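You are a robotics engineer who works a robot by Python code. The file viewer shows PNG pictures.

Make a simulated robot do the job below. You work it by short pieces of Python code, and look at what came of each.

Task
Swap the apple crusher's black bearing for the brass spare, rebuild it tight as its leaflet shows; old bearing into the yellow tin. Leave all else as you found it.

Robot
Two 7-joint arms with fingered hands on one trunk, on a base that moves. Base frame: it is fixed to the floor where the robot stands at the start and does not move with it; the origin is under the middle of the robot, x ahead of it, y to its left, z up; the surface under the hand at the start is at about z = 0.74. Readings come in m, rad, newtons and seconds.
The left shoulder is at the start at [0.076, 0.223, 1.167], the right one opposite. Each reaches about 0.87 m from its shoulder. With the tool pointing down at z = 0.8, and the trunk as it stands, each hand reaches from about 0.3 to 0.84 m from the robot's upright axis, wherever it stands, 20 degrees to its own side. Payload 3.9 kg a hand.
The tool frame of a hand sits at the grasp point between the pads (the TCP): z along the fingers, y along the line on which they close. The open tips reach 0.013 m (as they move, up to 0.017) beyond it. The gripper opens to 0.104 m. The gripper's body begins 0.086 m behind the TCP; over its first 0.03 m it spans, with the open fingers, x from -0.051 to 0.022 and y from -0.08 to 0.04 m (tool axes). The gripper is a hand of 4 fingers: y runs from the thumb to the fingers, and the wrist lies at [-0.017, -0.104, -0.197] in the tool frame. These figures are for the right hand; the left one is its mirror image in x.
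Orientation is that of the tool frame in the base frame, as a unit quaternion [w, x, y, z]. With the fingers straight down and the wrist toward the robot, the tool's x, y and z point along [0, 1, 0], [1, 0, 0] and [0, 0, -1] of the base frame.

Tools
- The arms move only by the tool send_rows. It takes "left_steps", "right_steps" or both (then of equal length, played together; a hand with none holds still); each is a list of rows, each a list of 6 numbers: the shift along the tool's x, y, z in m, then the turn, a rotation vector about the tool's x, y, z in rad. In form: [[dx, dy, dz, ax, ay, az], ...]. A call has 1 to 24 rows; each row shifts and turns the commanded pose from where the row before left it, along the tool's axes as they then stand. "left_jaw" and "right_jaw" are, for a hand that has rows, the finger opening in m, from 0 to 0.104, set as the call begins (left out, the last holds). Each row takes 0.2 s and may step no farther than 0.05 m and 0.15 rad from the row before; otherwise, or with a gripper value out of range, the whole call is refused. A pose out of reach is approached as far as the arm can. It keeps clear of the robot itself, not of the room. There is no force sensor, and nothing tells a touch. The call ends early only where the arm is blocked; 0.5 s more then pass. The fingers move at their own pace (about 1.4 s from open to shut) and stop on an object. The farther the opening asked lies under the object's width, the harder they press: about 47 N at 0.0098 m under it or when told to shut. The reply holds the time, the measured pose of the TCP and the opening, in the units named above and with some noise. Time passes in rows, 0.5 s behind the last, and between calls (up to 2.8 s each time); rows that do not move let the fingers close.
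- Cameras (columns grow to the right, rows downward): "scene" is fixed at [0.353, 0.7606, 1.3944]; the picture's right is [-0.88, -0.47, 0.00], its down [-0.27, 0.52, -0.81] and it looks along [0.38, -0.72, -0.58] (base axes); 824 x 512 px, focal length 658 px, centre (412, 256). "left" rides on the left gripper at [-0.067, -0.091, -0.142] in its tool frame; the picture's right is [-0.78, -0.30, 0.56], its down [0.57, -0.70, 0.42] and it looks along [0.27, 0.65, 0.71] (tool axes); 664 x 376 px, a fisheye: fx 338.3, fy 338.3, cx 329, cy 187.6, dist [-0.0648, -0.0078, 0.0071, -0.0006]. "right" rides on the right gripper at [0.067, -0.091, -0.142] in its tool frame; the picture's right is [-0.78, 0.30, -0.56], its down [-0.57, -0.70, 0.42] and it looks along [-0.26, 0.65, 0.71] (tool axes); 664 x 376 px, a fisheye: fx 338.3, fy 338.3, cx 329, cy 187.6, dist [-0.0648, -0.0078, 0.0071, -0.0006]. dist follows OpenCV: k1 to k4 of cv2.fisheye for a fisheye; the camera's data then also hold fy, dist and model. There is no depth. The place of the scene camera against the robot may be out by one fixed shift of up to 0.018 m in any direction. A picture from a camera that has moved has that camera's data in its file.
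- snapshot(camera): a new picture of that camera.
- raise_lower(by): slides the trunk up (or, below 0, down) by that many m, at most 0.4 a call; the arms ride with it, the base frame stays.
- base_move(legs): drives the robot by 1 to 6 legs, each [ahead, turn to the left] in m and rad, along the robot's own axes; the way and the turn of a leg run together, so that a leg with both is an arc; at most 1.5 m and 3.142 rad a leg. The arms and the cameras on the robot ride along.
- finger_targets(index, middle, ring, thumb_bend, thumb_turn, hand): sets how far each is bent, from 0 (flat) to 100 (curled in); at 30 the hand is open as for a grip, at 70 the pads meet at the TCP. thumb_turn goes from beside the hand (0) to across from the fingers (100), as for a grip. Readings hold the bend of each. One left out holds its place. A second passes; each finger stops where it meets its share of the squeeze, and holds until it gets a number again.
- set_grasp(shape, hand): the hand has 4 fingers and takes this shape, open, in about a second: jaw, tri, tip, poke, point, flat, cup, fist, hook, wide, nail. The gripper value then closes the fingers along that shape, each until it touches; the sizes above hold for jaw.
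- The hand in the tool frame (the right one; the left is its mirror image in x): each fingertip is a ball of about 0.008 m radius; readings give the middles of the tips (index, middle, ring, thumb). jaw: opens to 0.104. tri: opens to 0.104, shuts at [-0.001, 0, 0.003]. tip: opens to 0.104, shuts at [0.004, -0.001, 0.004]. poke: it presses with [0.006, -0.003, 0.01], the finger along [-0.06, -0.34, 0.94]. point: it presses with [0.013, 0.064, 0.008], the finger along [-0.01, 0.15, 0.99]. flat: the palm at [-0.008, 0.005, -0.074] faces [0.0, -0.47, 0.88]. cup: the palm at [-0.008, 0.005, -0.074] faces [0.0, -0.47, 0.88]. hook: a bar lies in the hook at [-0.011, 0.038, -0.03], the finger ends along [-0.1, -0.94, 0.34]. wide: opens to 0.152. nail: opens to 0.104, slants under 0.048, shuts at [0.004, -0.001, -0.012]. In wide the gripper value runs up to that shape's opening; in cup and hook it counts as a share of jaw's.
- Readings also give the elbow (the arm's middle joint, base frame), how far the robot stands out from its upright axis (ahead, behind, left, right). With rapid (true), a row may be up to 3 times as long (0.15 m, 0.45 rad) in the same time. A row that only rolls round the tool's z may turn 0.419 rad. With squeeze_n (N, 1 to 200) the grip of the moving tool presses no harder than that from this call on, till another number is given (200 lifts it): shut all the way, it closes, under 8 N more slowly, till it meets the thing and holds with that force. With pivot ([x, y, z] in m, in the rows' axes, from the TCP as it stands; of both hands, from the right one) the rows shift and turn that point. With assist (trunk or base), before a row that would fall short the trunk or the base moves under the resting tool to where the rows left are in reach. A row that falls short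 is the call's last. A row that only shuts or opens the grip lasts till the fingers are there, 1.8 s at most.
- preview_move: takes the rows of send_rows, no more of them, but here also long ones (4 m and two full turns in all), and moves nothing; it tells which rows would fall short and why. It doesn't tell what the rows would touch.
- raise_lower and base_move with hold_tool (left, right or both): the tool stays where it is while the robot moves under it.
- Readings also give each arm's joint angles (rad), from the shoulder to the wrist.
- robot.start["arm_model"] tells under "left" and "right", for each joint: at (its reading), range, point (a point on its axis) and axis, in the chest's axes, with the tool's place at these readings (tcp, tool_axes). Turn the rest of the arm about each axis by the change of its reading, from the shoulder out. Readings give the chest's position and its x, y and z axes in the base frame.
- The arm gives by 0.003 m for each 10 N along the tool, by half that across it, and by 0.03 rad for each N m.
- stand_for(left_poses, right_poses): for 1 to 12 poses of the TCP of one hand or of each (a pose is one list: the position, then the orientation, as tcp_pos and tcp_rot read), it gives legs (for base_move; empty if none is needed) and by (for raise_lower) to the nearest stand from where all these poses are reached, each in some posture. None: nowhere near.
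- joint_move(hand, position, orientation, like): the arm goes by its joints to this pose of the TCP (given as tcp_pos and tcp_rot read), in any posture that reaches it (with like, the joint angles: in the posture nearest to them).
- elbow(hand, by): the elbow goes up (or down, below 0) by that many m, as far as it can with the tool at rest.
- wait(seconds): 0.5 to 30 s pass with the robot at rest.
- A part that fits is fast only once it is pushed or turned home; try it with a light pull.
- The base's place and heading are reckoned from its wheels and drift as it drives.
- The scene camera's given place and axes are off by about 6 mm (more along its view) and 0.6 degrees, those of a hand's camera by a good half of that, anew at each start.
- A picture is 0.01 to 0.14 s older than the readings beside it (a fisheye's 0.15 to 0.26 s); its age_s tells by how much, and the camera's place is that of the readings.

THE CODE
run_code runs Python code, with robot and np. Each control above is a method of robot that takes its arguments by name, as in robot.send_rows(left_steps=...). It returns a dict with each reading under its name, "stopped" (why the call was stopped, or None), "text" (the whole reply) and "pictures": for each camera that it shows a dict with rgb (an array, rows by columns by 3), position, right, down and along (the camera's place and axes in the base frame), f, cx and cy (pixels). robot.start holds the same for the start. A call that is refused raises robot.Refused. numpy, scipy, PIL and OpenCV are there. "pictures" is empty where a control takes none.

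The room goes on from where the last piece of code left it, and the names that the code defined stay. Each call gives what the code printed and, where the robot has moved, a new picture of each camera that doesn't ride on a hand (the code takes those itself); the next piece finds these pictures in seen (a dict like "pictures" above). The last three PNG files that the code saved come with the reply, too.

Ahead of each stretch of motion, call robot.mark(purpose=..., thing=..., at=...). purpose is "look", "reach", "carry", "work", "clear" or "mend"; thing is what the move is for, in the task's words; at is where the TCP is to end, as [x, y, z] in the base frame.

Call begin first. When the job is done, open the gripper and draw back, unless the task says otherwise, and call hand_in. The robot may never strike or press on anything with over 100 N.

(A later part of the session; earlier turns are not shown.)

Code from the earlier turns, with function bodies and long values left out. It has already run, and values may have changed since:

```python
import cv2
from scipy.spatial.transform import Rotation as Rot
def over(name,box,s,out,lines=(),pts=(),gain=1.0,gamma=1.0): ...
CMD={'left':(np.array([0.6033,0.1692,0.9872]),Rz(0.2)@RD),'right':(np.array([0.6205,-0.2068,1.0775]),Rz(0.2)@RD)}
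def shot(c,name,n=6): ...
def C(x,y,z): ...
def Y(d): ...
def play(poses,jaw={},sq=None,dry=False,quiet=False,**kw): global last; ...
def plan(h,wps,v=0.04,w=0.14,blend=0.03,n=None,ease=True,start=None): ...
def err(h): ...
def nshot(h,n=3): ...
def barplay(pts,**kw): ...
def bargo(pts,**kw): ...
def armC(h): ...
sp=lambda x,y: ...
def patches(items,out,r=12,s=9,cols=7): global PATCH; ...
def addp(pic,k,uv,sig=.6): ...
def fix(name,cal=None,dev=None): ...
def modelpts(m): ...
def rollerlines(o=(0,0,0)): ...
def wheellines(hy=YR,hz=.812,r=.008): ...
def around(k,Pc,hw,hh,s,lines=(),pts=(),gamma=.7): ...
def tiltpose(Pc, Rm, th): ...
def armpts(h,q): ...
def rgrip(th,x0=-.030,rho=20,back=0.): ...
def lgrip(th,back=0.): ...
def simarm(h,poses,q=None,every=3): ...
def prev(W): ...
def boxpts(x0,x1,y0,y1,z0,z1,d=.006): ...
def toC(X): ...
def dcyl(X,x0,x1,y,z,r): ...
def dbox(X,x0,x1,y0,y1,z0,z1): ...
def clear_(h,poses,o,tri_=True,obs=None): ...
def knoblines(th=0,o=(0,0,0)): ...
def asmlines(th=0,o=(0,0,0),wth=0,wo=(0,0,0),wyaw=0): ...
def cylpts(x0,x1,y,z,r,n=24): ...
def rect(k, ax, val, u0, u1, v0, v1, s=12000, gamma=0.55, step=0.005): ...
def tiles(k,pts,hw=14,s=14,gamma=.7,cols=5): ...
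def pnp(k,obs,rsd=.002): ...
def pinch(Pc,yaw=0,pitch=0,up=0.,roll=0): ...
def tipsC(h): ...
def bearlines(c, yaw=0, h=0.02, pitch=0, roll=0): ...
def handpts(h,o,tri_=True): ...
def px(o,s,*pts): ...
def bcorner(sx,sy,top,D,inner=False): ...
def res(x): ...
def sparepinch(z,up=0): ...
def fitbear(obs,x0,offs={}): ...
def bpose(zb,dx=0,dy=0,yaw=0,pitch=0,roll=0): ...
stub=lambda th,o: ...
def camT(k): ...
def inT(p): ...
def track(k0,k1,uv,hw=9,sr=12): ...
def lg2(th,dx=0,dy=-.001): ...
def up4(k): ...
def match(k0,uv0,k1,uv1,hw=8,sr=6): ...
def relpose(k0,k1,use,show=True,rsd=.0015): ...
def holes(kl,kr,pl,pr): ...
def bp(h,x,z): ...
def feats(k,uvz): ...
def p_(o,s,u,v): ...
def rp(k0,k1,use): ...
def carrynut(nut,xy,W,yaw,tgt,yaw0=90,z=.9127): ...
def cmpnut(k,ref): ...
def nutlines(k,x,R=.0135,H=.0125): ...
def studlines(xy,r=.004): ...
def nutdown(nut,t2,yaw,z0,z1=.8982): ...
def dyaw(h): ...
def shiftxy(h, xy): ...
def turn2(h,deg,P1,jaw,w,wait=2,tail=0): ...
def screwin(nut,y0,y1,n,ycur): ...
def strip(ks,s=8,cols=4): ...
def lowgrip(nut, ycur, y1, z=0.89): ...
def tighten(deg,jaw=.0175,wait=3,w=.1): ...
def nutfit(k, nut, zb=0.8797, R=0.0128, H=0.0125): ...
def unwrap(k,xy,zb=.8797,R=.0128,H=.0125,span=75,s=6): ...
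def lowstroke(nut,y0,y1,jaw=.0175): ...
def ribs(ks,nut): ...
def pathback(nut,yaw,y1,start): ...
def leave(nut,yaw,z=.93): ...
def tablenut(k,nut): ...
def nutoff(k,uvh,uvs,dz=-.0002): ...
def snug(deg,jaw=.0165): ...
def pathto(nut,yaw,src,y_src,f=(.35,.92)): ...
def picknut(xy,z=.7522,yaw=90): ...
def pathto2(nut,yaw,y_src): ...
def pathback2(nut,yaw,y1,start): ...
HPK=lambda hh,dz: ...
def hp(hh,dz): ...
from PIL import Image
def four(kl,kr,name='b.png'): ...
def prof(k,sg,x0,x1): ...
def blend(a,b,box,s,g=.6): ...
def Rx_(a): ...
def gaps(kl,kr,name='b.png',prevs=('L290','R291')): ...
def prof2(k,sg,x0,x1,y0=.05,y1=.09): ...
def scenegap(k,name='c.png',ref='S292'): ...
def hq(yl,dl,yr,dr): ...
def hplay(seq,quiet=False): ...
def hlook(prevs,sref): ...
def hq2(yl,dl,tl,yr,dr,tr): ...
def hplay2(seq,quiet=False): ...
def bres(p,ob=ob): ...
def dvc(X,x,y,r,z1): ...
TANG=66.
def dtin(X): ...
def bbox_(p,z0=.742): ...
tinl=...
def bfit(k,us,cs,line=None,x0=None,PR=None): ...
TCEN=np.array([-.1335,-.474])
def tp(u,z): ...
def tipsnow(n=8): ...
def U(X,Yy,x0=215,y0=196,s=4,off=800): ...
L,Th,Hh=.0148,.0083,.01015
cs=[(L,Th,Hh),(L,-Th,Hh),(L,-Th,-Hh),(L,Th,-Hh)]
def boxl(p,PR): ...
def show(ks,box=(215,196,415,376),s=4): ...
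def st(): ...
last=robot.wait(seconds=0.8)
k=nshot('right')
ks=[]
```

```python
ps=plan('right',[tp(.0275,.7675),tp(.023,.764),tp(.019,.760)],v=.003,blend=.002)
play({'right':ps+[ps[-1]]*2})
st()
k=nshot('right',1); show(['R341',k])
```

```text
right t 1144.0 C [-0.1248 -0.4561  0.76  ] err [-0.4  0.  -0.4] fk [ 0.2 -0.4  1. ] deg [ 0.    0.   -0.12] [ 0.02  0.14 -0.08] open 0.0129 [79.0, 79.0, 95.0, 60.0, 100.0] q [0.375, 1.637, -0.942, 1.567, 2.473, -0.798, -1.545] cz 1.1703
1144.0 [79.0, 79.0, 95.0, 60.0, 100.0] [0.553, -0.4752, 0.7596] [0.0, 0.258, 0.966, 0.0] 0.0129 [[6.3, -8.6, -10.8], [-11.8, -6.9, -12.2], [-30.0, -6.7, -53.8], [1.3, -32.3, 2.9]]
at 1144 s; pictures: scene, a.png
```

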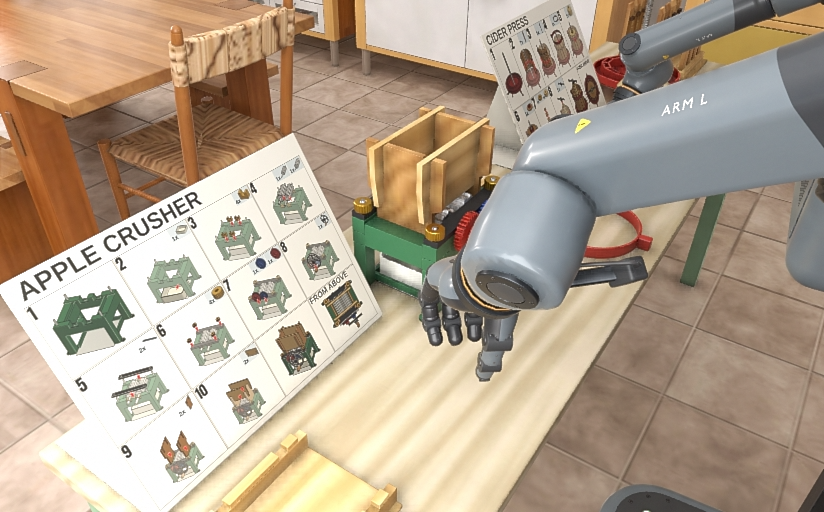

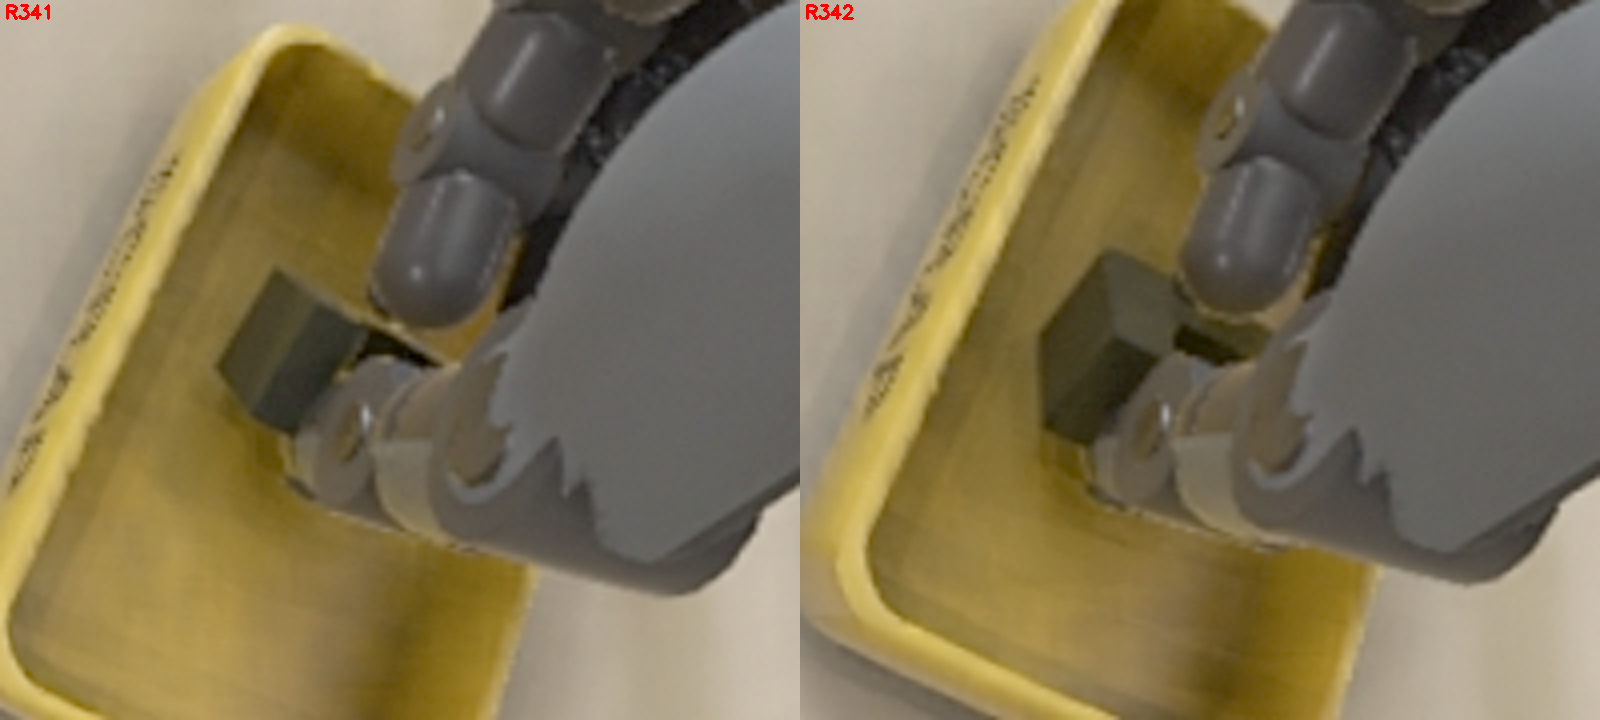

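```python
PR=(np.array(last['right_tcp_pos']),CMD['right'][1])
p342=bfit('R342',[U(1110,250),U(1038,338),U(1042,428),U(1112,335)],cs,((L,Th,Hh),(-L,Th,Hh),U(1275,333)),[0,-.024,.008,-1,0,0],CMD['right'])
tips=np.array(last['right_fingertips'])
Rb=Rot.from_rotvec(p342[3:]).as_matrix()
print('tips in bearing',((tips-p342[:3])@Rb*1000).round(1).tolist())
PR=CMD['right']
a=over('R342',(215,196,415,376),5,None,boxl(p342,PR)+[tinl(TCEN,TANG,.767)],[PR[0]+PR[1]@t for t in tips],gamma=.6)
Image.fromarray(a).save('a.png')
print([np.round(v,4) for v in np.array(boxl(p342,PR)[0])[:,2]])
```

```text
[  1.  -21.4   2.8] [-52.8  -0.   -4.1] [-0.8 -0.5  0.8 -0.1 -0.2  0.2  0.3 -0.  -0.4]
tips in bearing [[4.0, 18.8, 2.1], [-14.2, 19.8, 2.0], [-33.6, 51.9, -23.5], [0.9, -6.6, -8.6]]
[np.float64(0.7572), np.float64(0.7695), np.float64(0.7563), np.float64(0.744), np.float64(0.7572)]
at 1144 s; pictures: a.png
```

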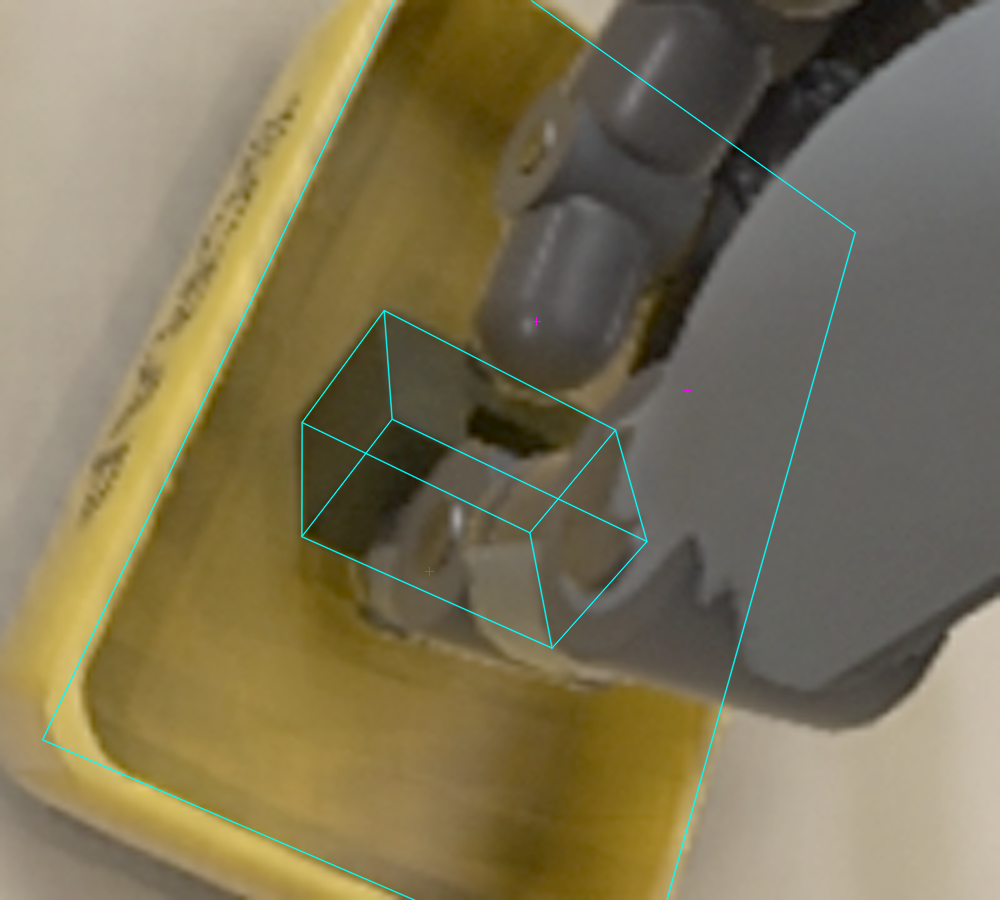

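```python
ps=plan('right',[tp(.017,.756)],v=.002)
play({'right':ps+[ps[-1]]*2})
st()
k=nshot('right',1); show(['R342',k])
```

```text
right t 1146.3 C [-0.1256 -0.458   0.756 ] err [-0.3 -1.5  2.1] fk [ 0.3 -0.8  2.7] deg [-0.08  0.14 -0.35] [-0.13  0.23 -0.15] open 0.0095 [80.0, 79.0, 95.0, 70.0, 100.0] q [0.372, 1.632, -0.942, 1.559, 2.47, -0.799, -1.548] cz 1.1704
1146.3 [80.0, 79.0, 95.0, 70.0, 100.0] [0.5521, -0.4785, 0.7581] [-0.001, 0.26, 0.966, -0.001] 0.0095 [[6.4, -11.6, -13.7], [-11.8, -6.9, -12.2], [-30.0, -6.7, -53.8], [0.2, -27.8, 5.0]]
at 1146 s; pictures: scene, a.png
```

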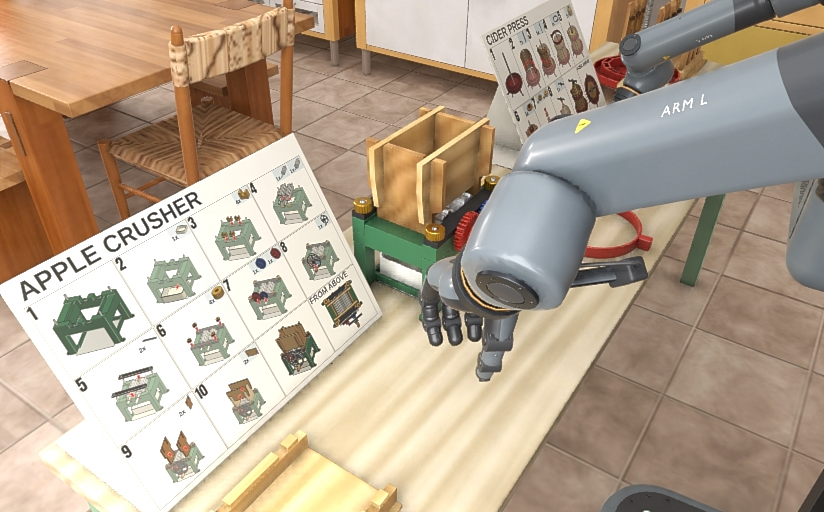

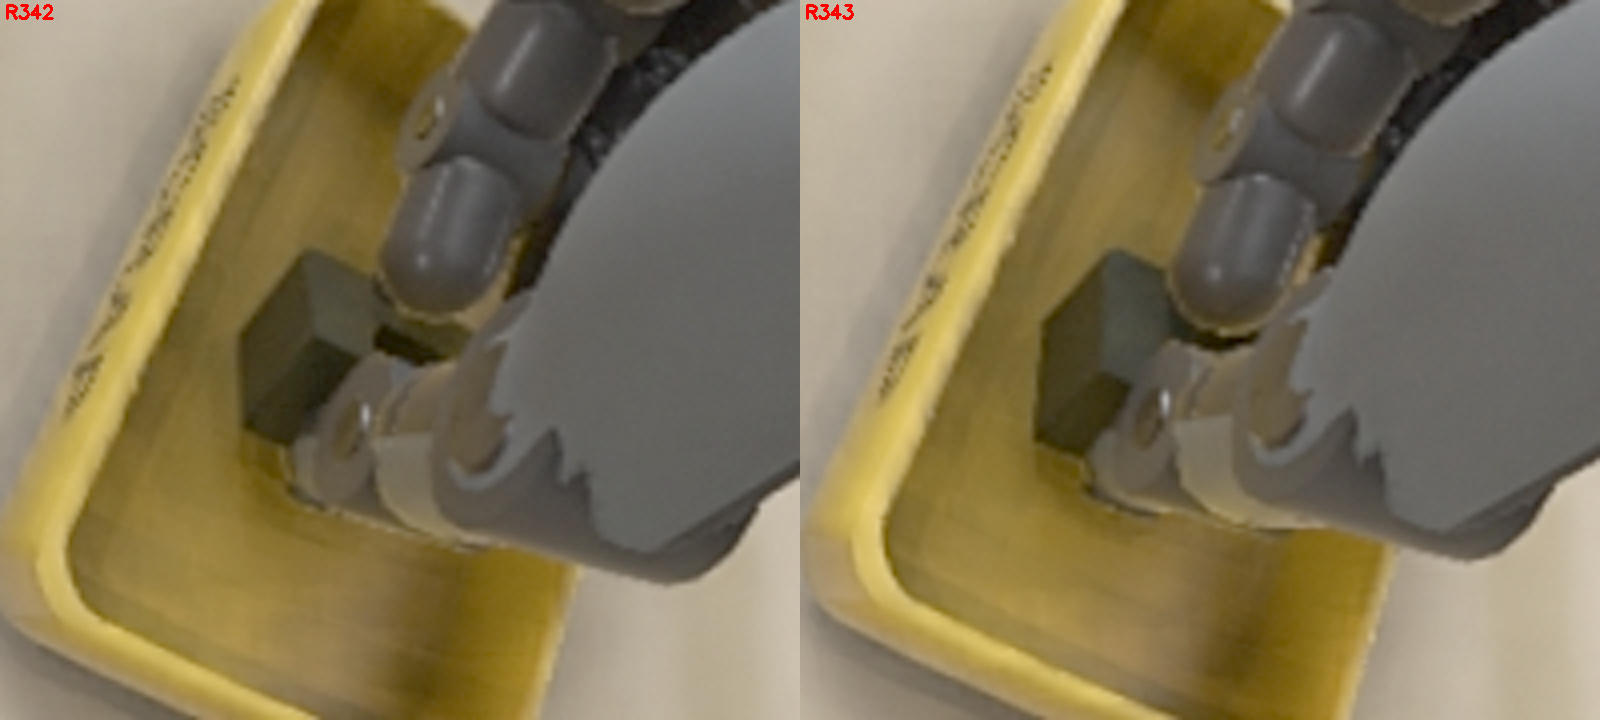

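```python
last=robot.finger_targets(thumb_bend=48,hand='right'); st()
k=nshot('right',1); show(['R343',k])
```

```text
1147.6 [79.0, 79.0, 95.0, 43.0, 100.0] [0.5505, -0.4761, 0.7555] [-0.002, 0.26, 0.966, 0.0] 0.0281 [[5.8, -8.9, -11.4], [-11.8, -6.9, -12.2], [-30.0, -6.7, -53.8], [-2.3, -49.1, 2.8]]
at 1148 s; pictures: scene, a.png
```

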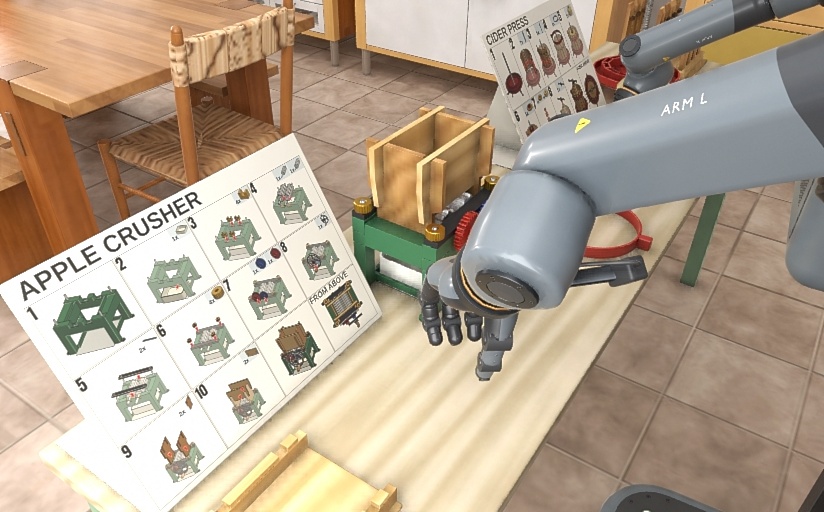

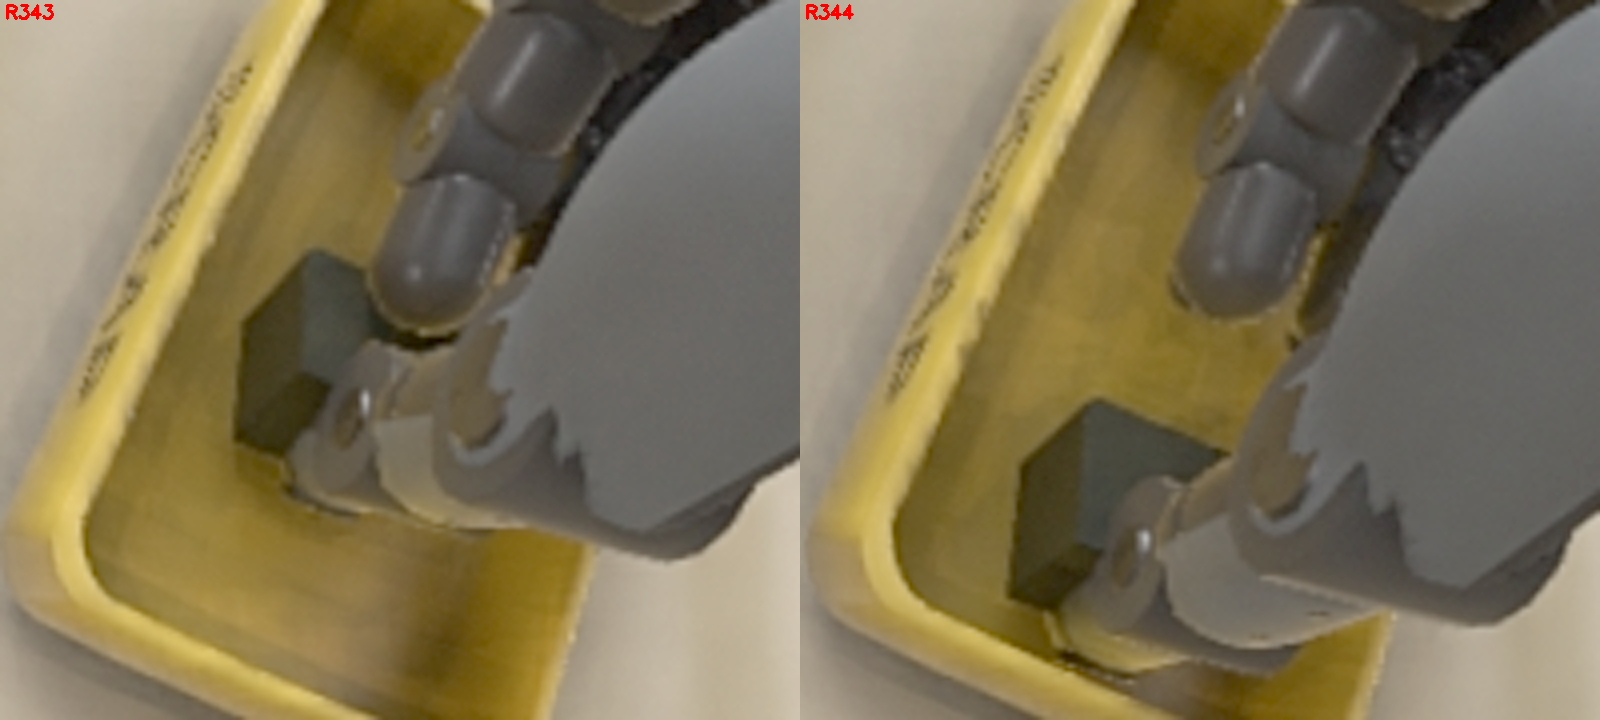

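```python
ps=plan('right',[tp(.018,.767)],v=.006)
play({'right':ps},sq=200)
st(); print(last['right_shape'])
if last['right_shape']=='fingers':
    last=robot.finger_targets(thumb_bend=57,index=84,hand='right'); st()
k=nshot('right',1); show(['R344',k])
```

```text
right t 1148.9 C [-0.1252 -0.4571  0.767 ] err [-1.2  0.3  1.3] fk [-0.3  0.3  2. ] deg [ 0.03  0.11 -0.35] [-0.03  0.16 -0.22] open 0.0245 [79.0, 79.0, 95.0, 48.0, 100.0] q [0.37, 1.66, -0.932, 1.587, 2.48, -0.799, -1.536] cz 1.1704
1148.9 [79.0, 79.0, 95.0, 48.0, 100.0] [0.5517, -0.4758, 0.7683] [-0.001, 0.26, 0.966, 0.0] 0.0245 [[5.8, -8.9, -11.4], [-11.8, -6.9, -12.2], [-30.0, -6.7, -53.8], [-0.9, -44.4, 3.2]]
fingers
1149.8 [84.0, 79.0, 95.0, 60.0, 100.0] [0.5519, -0.4758, 0.768] [-0.001, 0.258, 0.966, 0.0] 0.0119 [[5.6, -14.5, -23.1], [-11.8, -6.9, -12.2], [-30.0, -6.7, -53.8], [2.0, -23.1, 1.7]]
at 1150 s; pictures: scene, a.png
```

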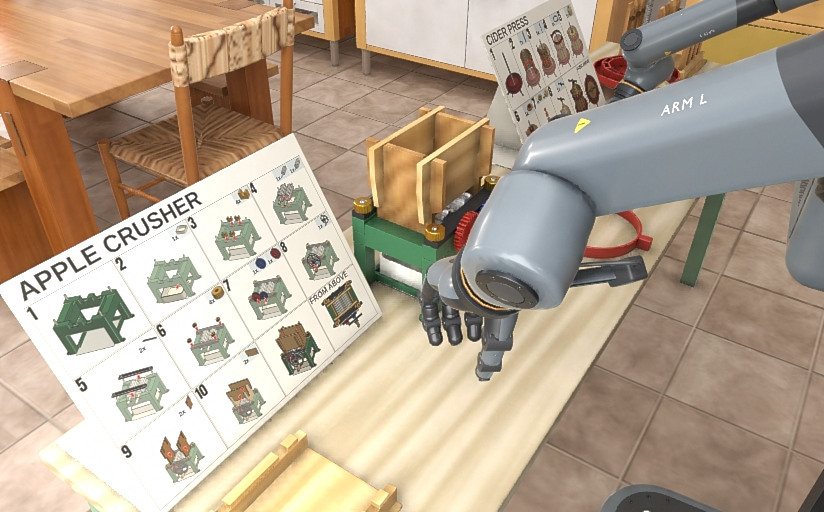

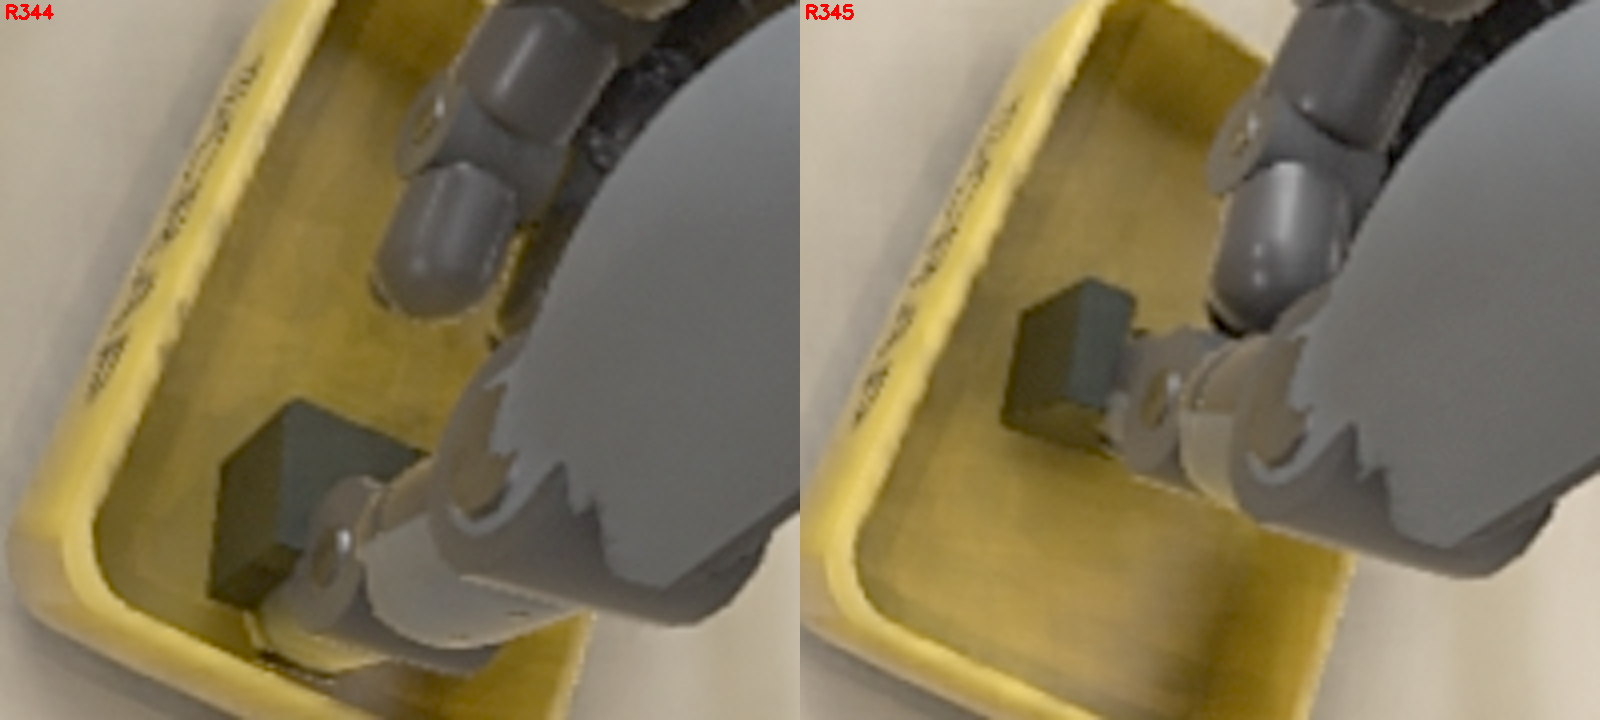

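```python
k=nshot('right',3); print(k,(tipsnow(1)*1000).round(1).tolist())
Image.fromarray(np.hstack([over(kk,(250,240,360,330),8,None,gamma=.5) for kk in ('R345',k)])).save('a.png')
PR=CMD['right']
p345=bfit('R345',[U(1087,280),U(1018,318),U(1003,422),U(1065,402)],cs,((L,Th,Hh),(-L,Th,Hh),U(1135,297)),[0,-.024,.008,-1.6,0,0],PR)
print([np.round(v,4) for v in np.array(boxl(p345,PR)[0])[:,2]],[np.round(v,4) for v in np.array(boxl(p345,PR)[1])[:,2]])
```

```text
R346 [[5.9, -13.6, -23.0], [-10.7, -6.4, -13.0], [-30.4, -6.7, -54.0], [1.8, -22.8, 2.0]]
[ -5.1 -10.3  35.9] [-80.1  13.1  -1.9] [-0.6 -0.4  0.9 -1.4 -0.2  1.2  0.5 -0.7 -1.4]
[np.float64(0.7398), np.float64(0.7429), np.float64(0.7266), np.float64(0.7235), np.float64(0.7398)] [np.float64(0.7356), np.float64(0.7387), np.float64(0.7225), np.float64(0.7194), np.float64(0.7356)]
at 1150 s; pictures: scene, a.png
```

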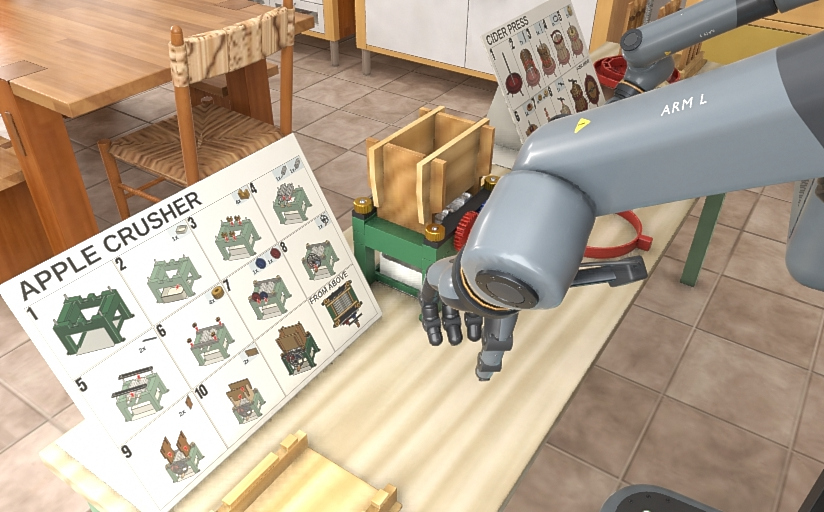

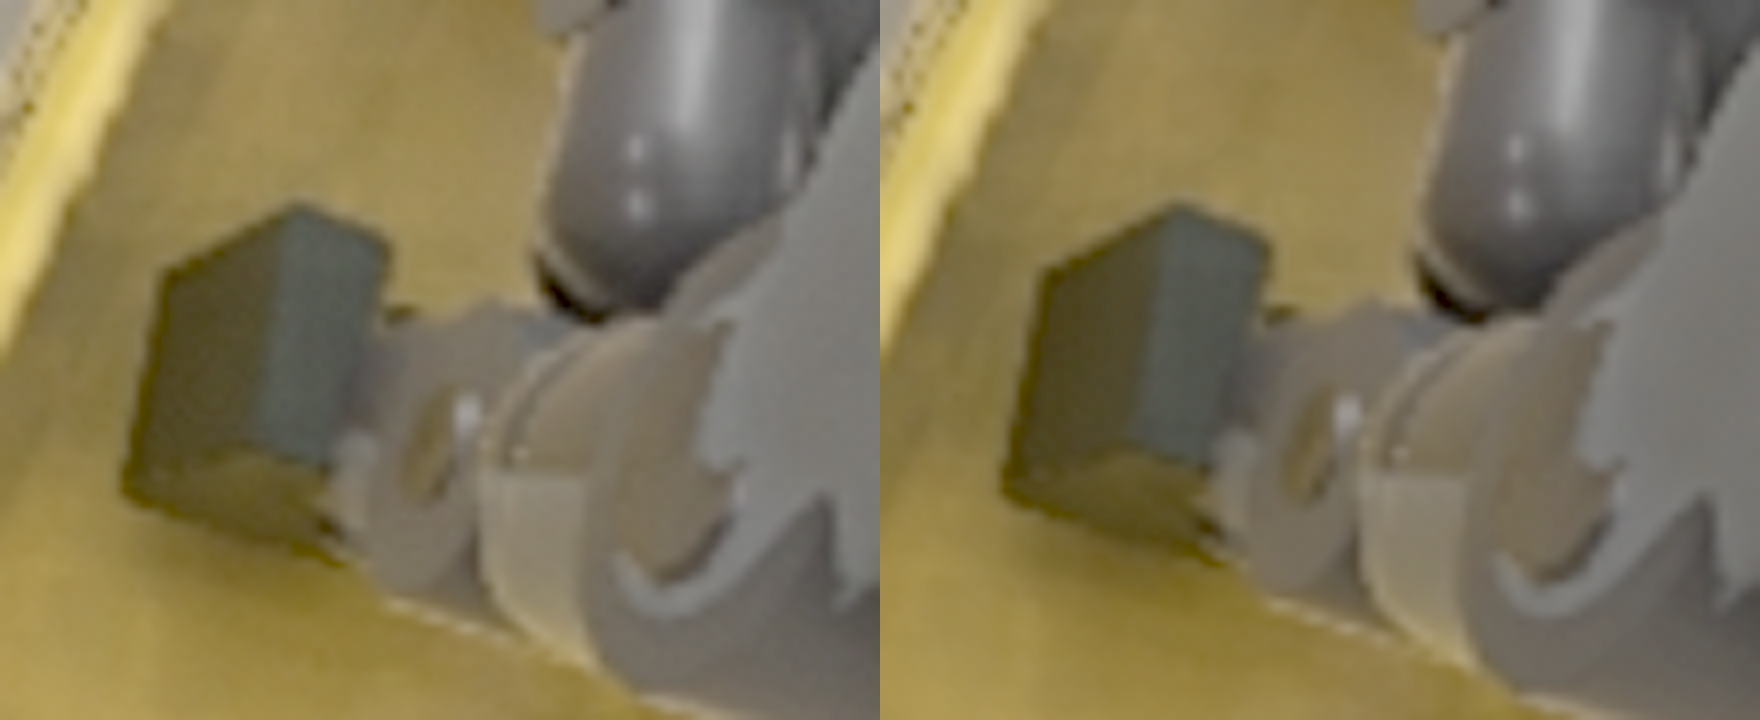

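```python
def V8(X,Yy): return [250+X/8-.5,240+Yy/8-.5]
cs2=[(L,Th,-Hh),(L,Th,Hh),(L,-Th,Hh),(L,-Th,-Hh)]
p345=bfit('R346',[V8(297,200),V8(163,270),V8(122,492),V8(250,447)],cs2,((L,-Th,Hh),(-L,-Th,Hh),V8(340,565)),[0,-.024,.008,0,0,0],PR)
print([np.round(v,4) for v in np.array(boxl(p345,PR)[0])[:,2]],[np.round(v,4) for v in np.array(boxl(p345,PR)[1])[:,2]])
tips=tipsnow(1)
Rb=Rot.from_rotvec(p345[3:]).as_matrix()
print('tips in bearing',((tips-p345[:3])@Rb*1000).round(1).tolist())
a=over('R346',(235,220,395,360),7,None,boxl(p345,PR),[PR[0]+PR[1]@t for t in tips],gamma=.5)
Image.fromarray(a).save('a.png')
```

```text
[  2.9 -19.6  10.2] [ -0.3  -0.4 -11.8] [ 0.1  0.   0.2  0.1 -0.5  0.3  0.  -0.1  0.4]
[np.float64(0.7466), np.float64(0.7669), np.float64(0.7668), np.float64(0.7465), np.float64(0.7466)] [np.float64(0.7468), np.float64(0.7671), np.float64(0.767), np.float64(0.7467), np.float64(0.7468)]
tips in bearing [[1.6, 6.6, -33.2], [-16.1, 10.2, -23.0], [-35.6, 6.1, -63.9], [-0.4, -3.3, -8.2]]
at 1150 s; pictures: scene, a.png
```

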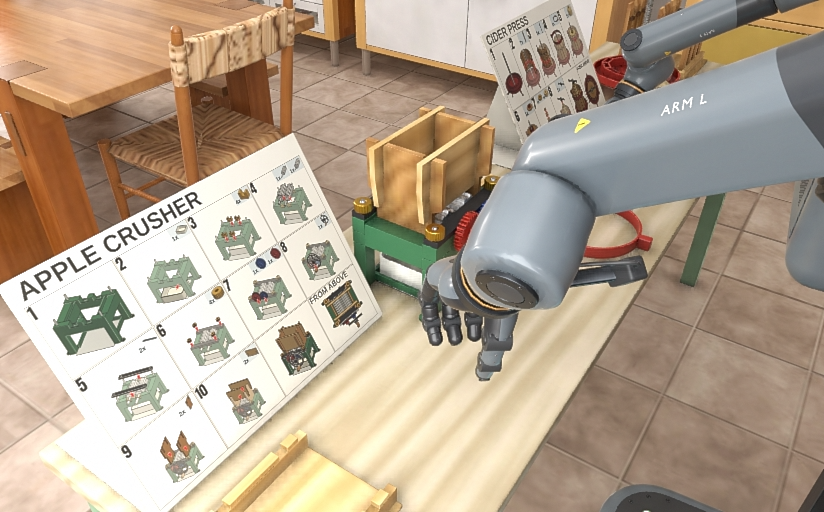

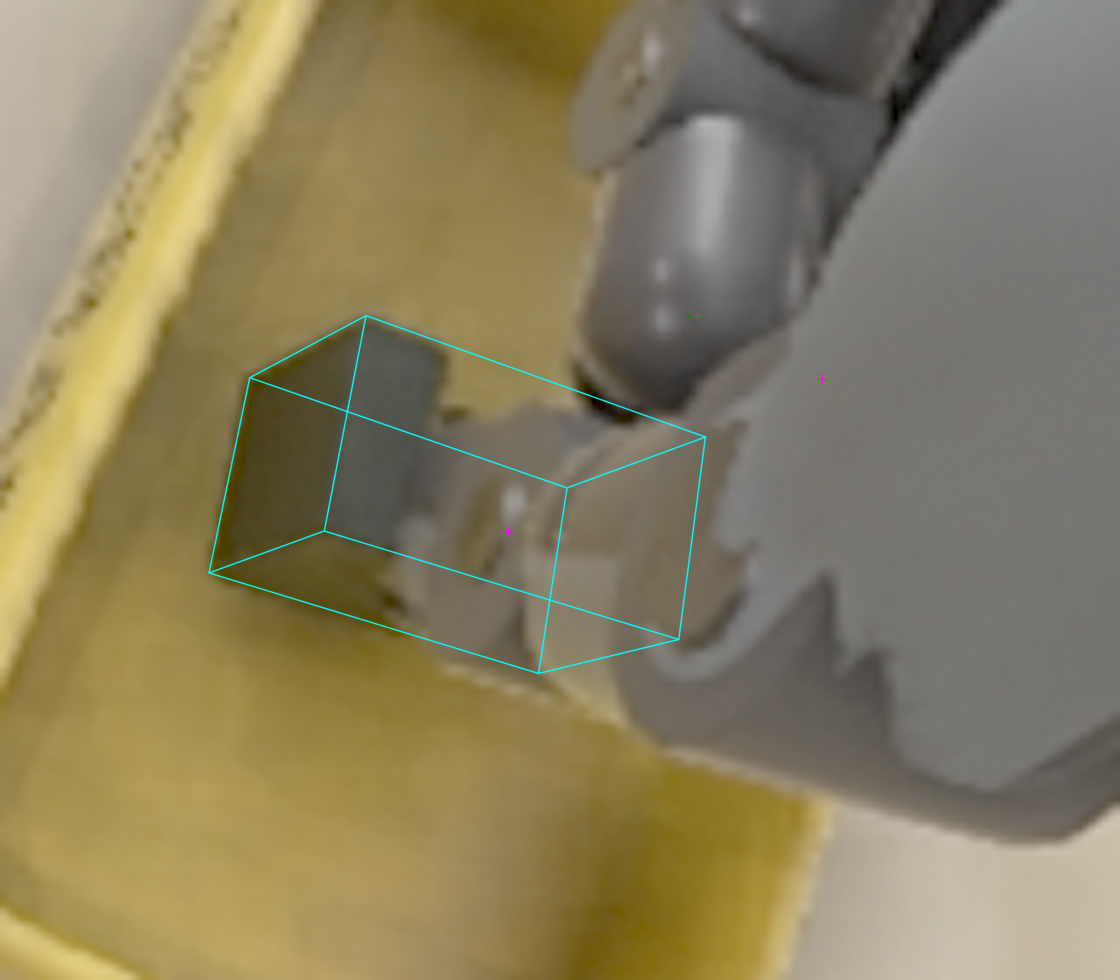

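```python
last=robot.finger_targets(index=76,middle=76,hand='right'); st()
ps=plan('right',[tp(.020,.771),tp(.033,.771)],v=.006,blend=.003)
play({'right':ps+[ps[-1]]})
st()
k=nshot('right',1); show(['R346',k])
```

```text
1150.9 [76.0, 76.0, 95.0, 60.0, 100.0] [0.5519, -0.4758, 0.768] [-0.001, 0.258, 0.966, 0.0] 0.0047 [[5.9, -6.0, -6.3], [-10.9, -2.5, -6.8], [-30.0, -6.7, -53.8], [2.0, -23.1, 1.7]]
right t 1152.0 C [-0.1191 -0.4434  0.771 ] err [1.  1.1 0.5] fk [0.2 0.5 2.2] deg [ 0.06  0.22 -0.12] [-0.04  0.19 -0.18] open 0.0051 [76.0, 76.0, 95.0, 60.0, 100.0] q [0.391, 1.658, -0.934, 1.623, 2.443, -0.78, -1.48] cz 1.1704
1152.0 [76.0, 76.0, 95.0, 60.0, 100.0] [0.5614, -0.462, 0.7715] [-0.002, 0.258, 0.966, 0.0] 0.0051 [[5.9, -6.0, -6.3], [-10.9, -2.5, -6.8], [-30.0, -6.7, -53.8], [2.0, -23.1, 1.7]]
at 1152 s; pictures: scene, a.png
```

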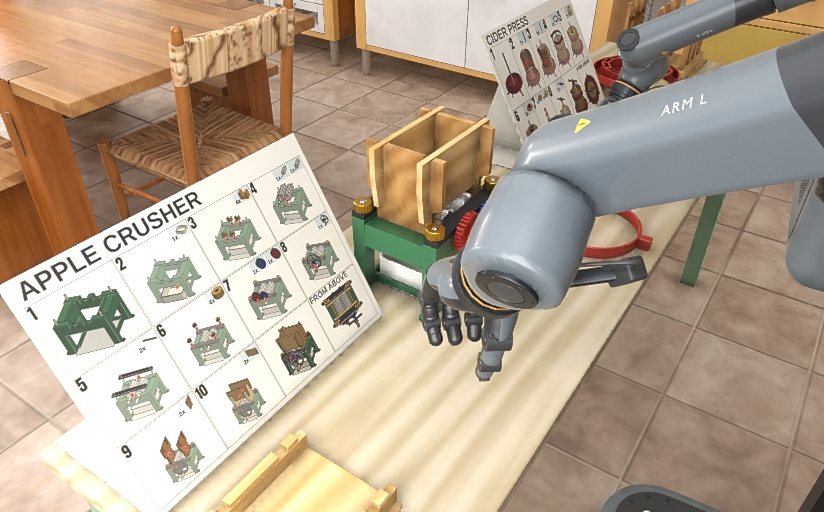

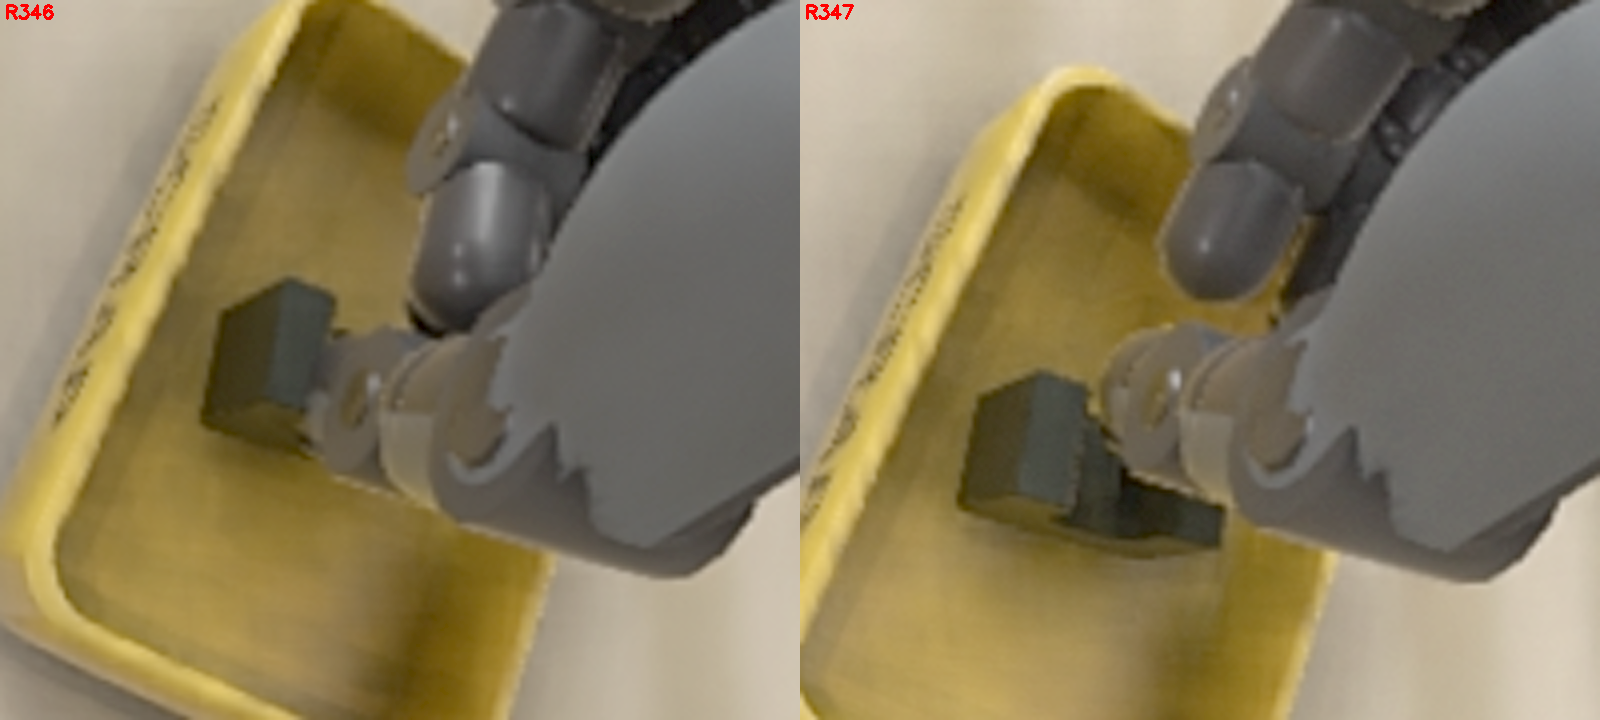

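```python
end=(C(-.18,-.45,.92),Y(48))
robot.mark(purpose='clear',thing='old bearing',at=[float(v) for v in end[0]])
ps=plan('right',[tp(.034,.81),(C(-.135,-.445,.86),Y(60)),end],v=.018,blend=.02)
zs=[p[0][2] for p in ps]; print(np.round(zs,3))
i=next(j for j,z in enumerate(zs) if z>.80)+1
if play({'right':ps},dry=True):
    play({'right':ps[:i]},quiet=True)
    k1=nshot('right',1)
    play({'right':ps[i:]+[ps[-1]]},jaw={'right':.08})
    st(); print(last['right_shape'])
    k=nshot('right',3)
    Image.fromarray(np.vstack([over(kk,(0,0,664,376),2,None,[tinl(TCEN,TANG,.767)],gamma=.7) for kk in (k1,k)])).save('a.png')
```

```text
[0.78  0.798 0.815 0.833 0.85  0.865 0.88  0.894 0.909 0.917 0.92 ]
11 rows: ok
right t 1154.9 C [-0.18 -0.45  0.92] err [ 1.6  0.3 -0.8] fk [ 1.8 -0.3 -0.6] deg [-0.03 -0.36 -0.12] [-0.05 -0.29 -0.01] open 0.0787 [39.0, 39.0, 95.0, 40.0, 99.0] q [0.572, 2.269, -1.094, 2.054, 2.815, -0.648, -1.351] cz 1.1669
1154.9 [39.0, 39.0, 95.0, 40.0, 99.0] [0.5007, -0.4633, 0.9192] [0.003, 0.406, 0.914, 0.001] 0.0787 [[9.9, 47.8, 3.2], [-11.1, 48.3, 3.8], [-30.0, -6.7, -53.8], [-1.1, -49.0, 3.5]]
tri
at 1155 s; pictures: scene, a.png
```

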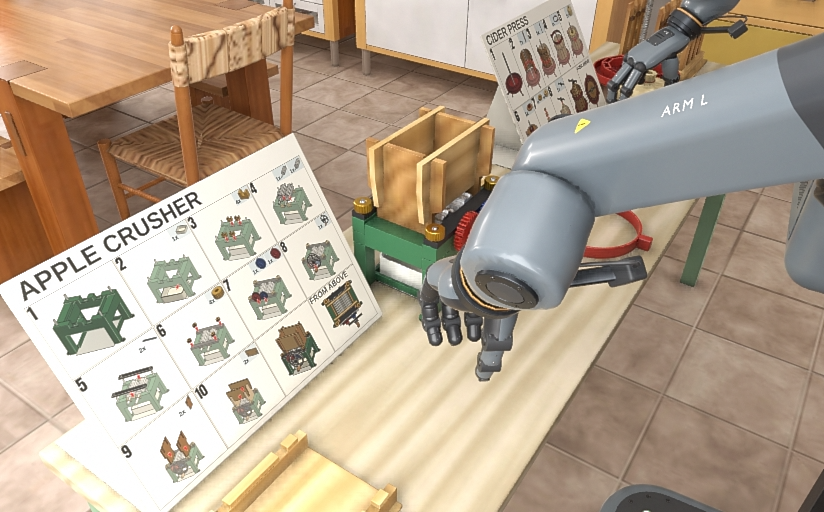

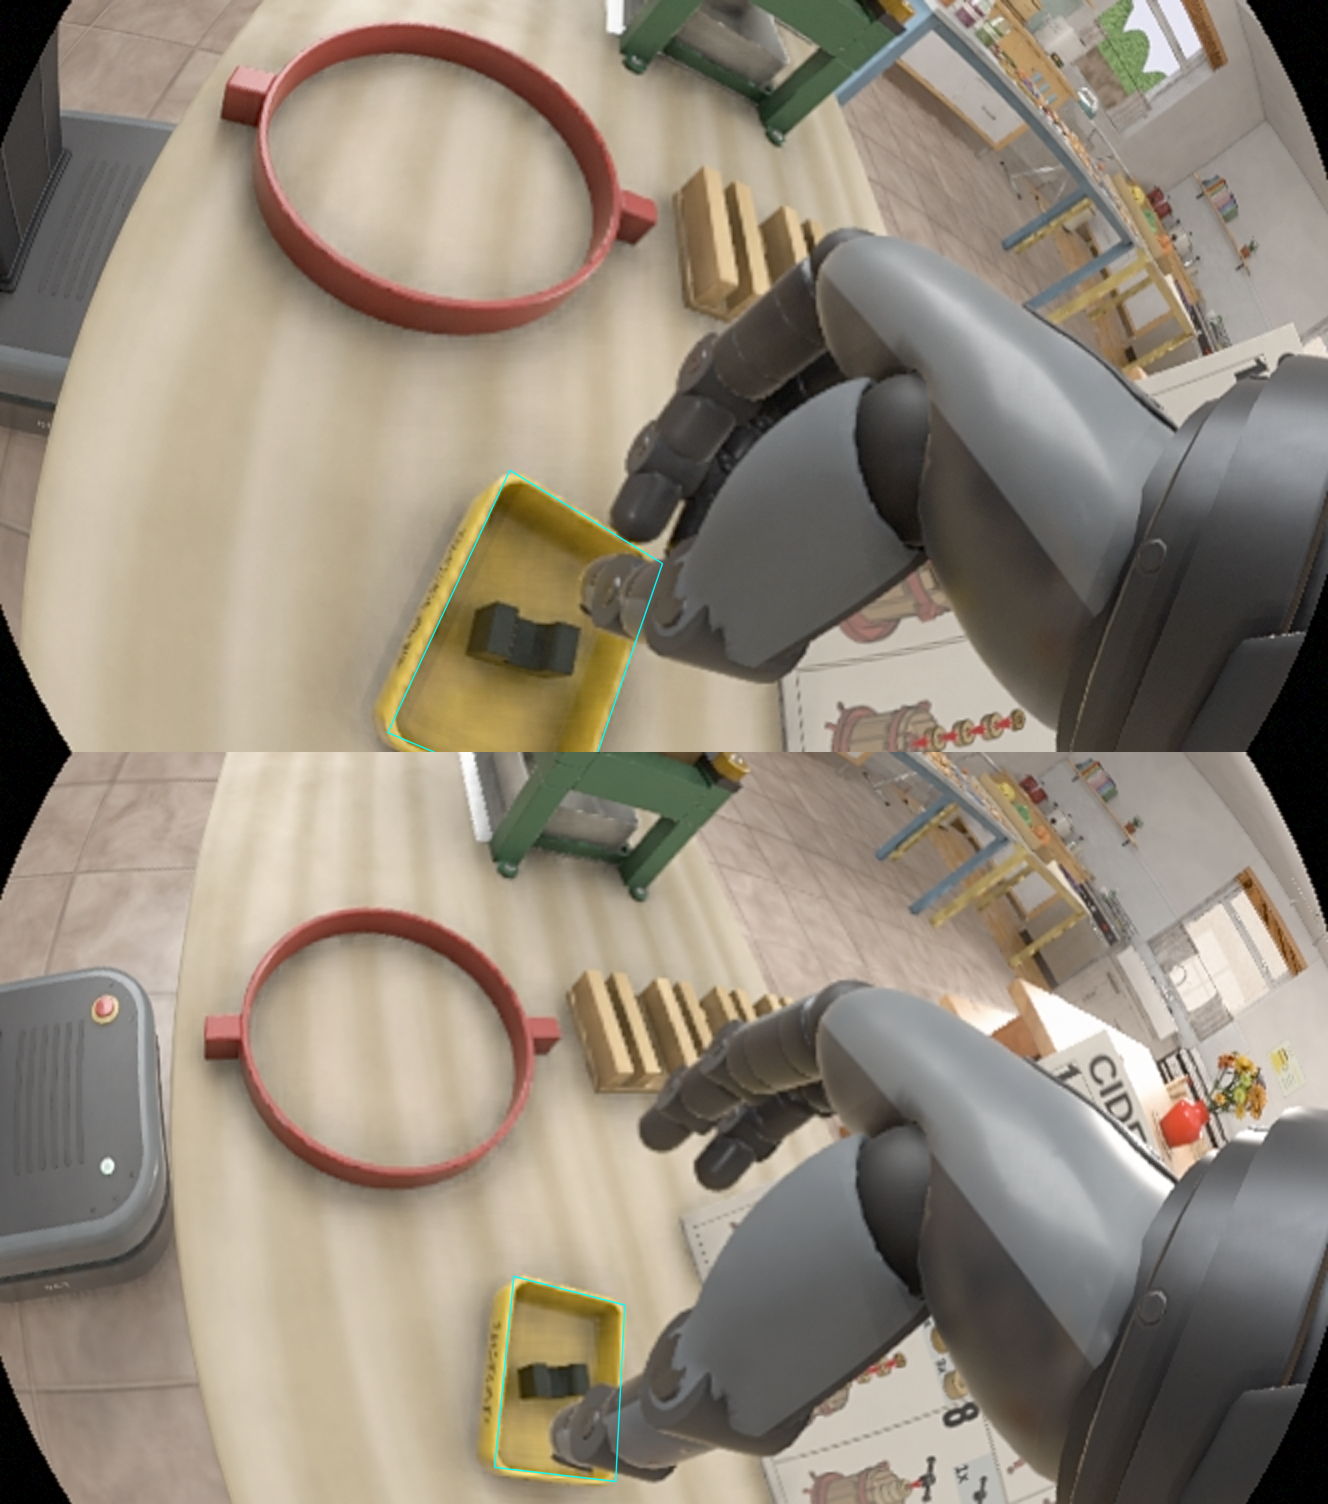

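```python
shot('scene','SEND',3)
kl=nshot('left',3)
s0=robot.start['pictures']['scene']['rgb']; s1=fix('SEND')['rgb']
cr=lambda im:cv2.resize(np.ascontiguousarray(im[80:330,320:560]).astype(np.uint8),None,fx=3.5,fy=3.5,interpolation=cv2.INTER_CUBIC)
Image.fromarray(np.hstack([cr(s0),cr(s1)])).save('a.png')
Image.fromarray(over(kl,(0,0,664,376),2.5,None,gamma=.8)).save('b.png')
Image.fromarray(np.vstack([s0.astype(np.uint8),np.asarray(s1).astype(np.uint8)])).save('c.png')
```

```text
at 1155 s; pictures: a.png, b.png, c.png
```

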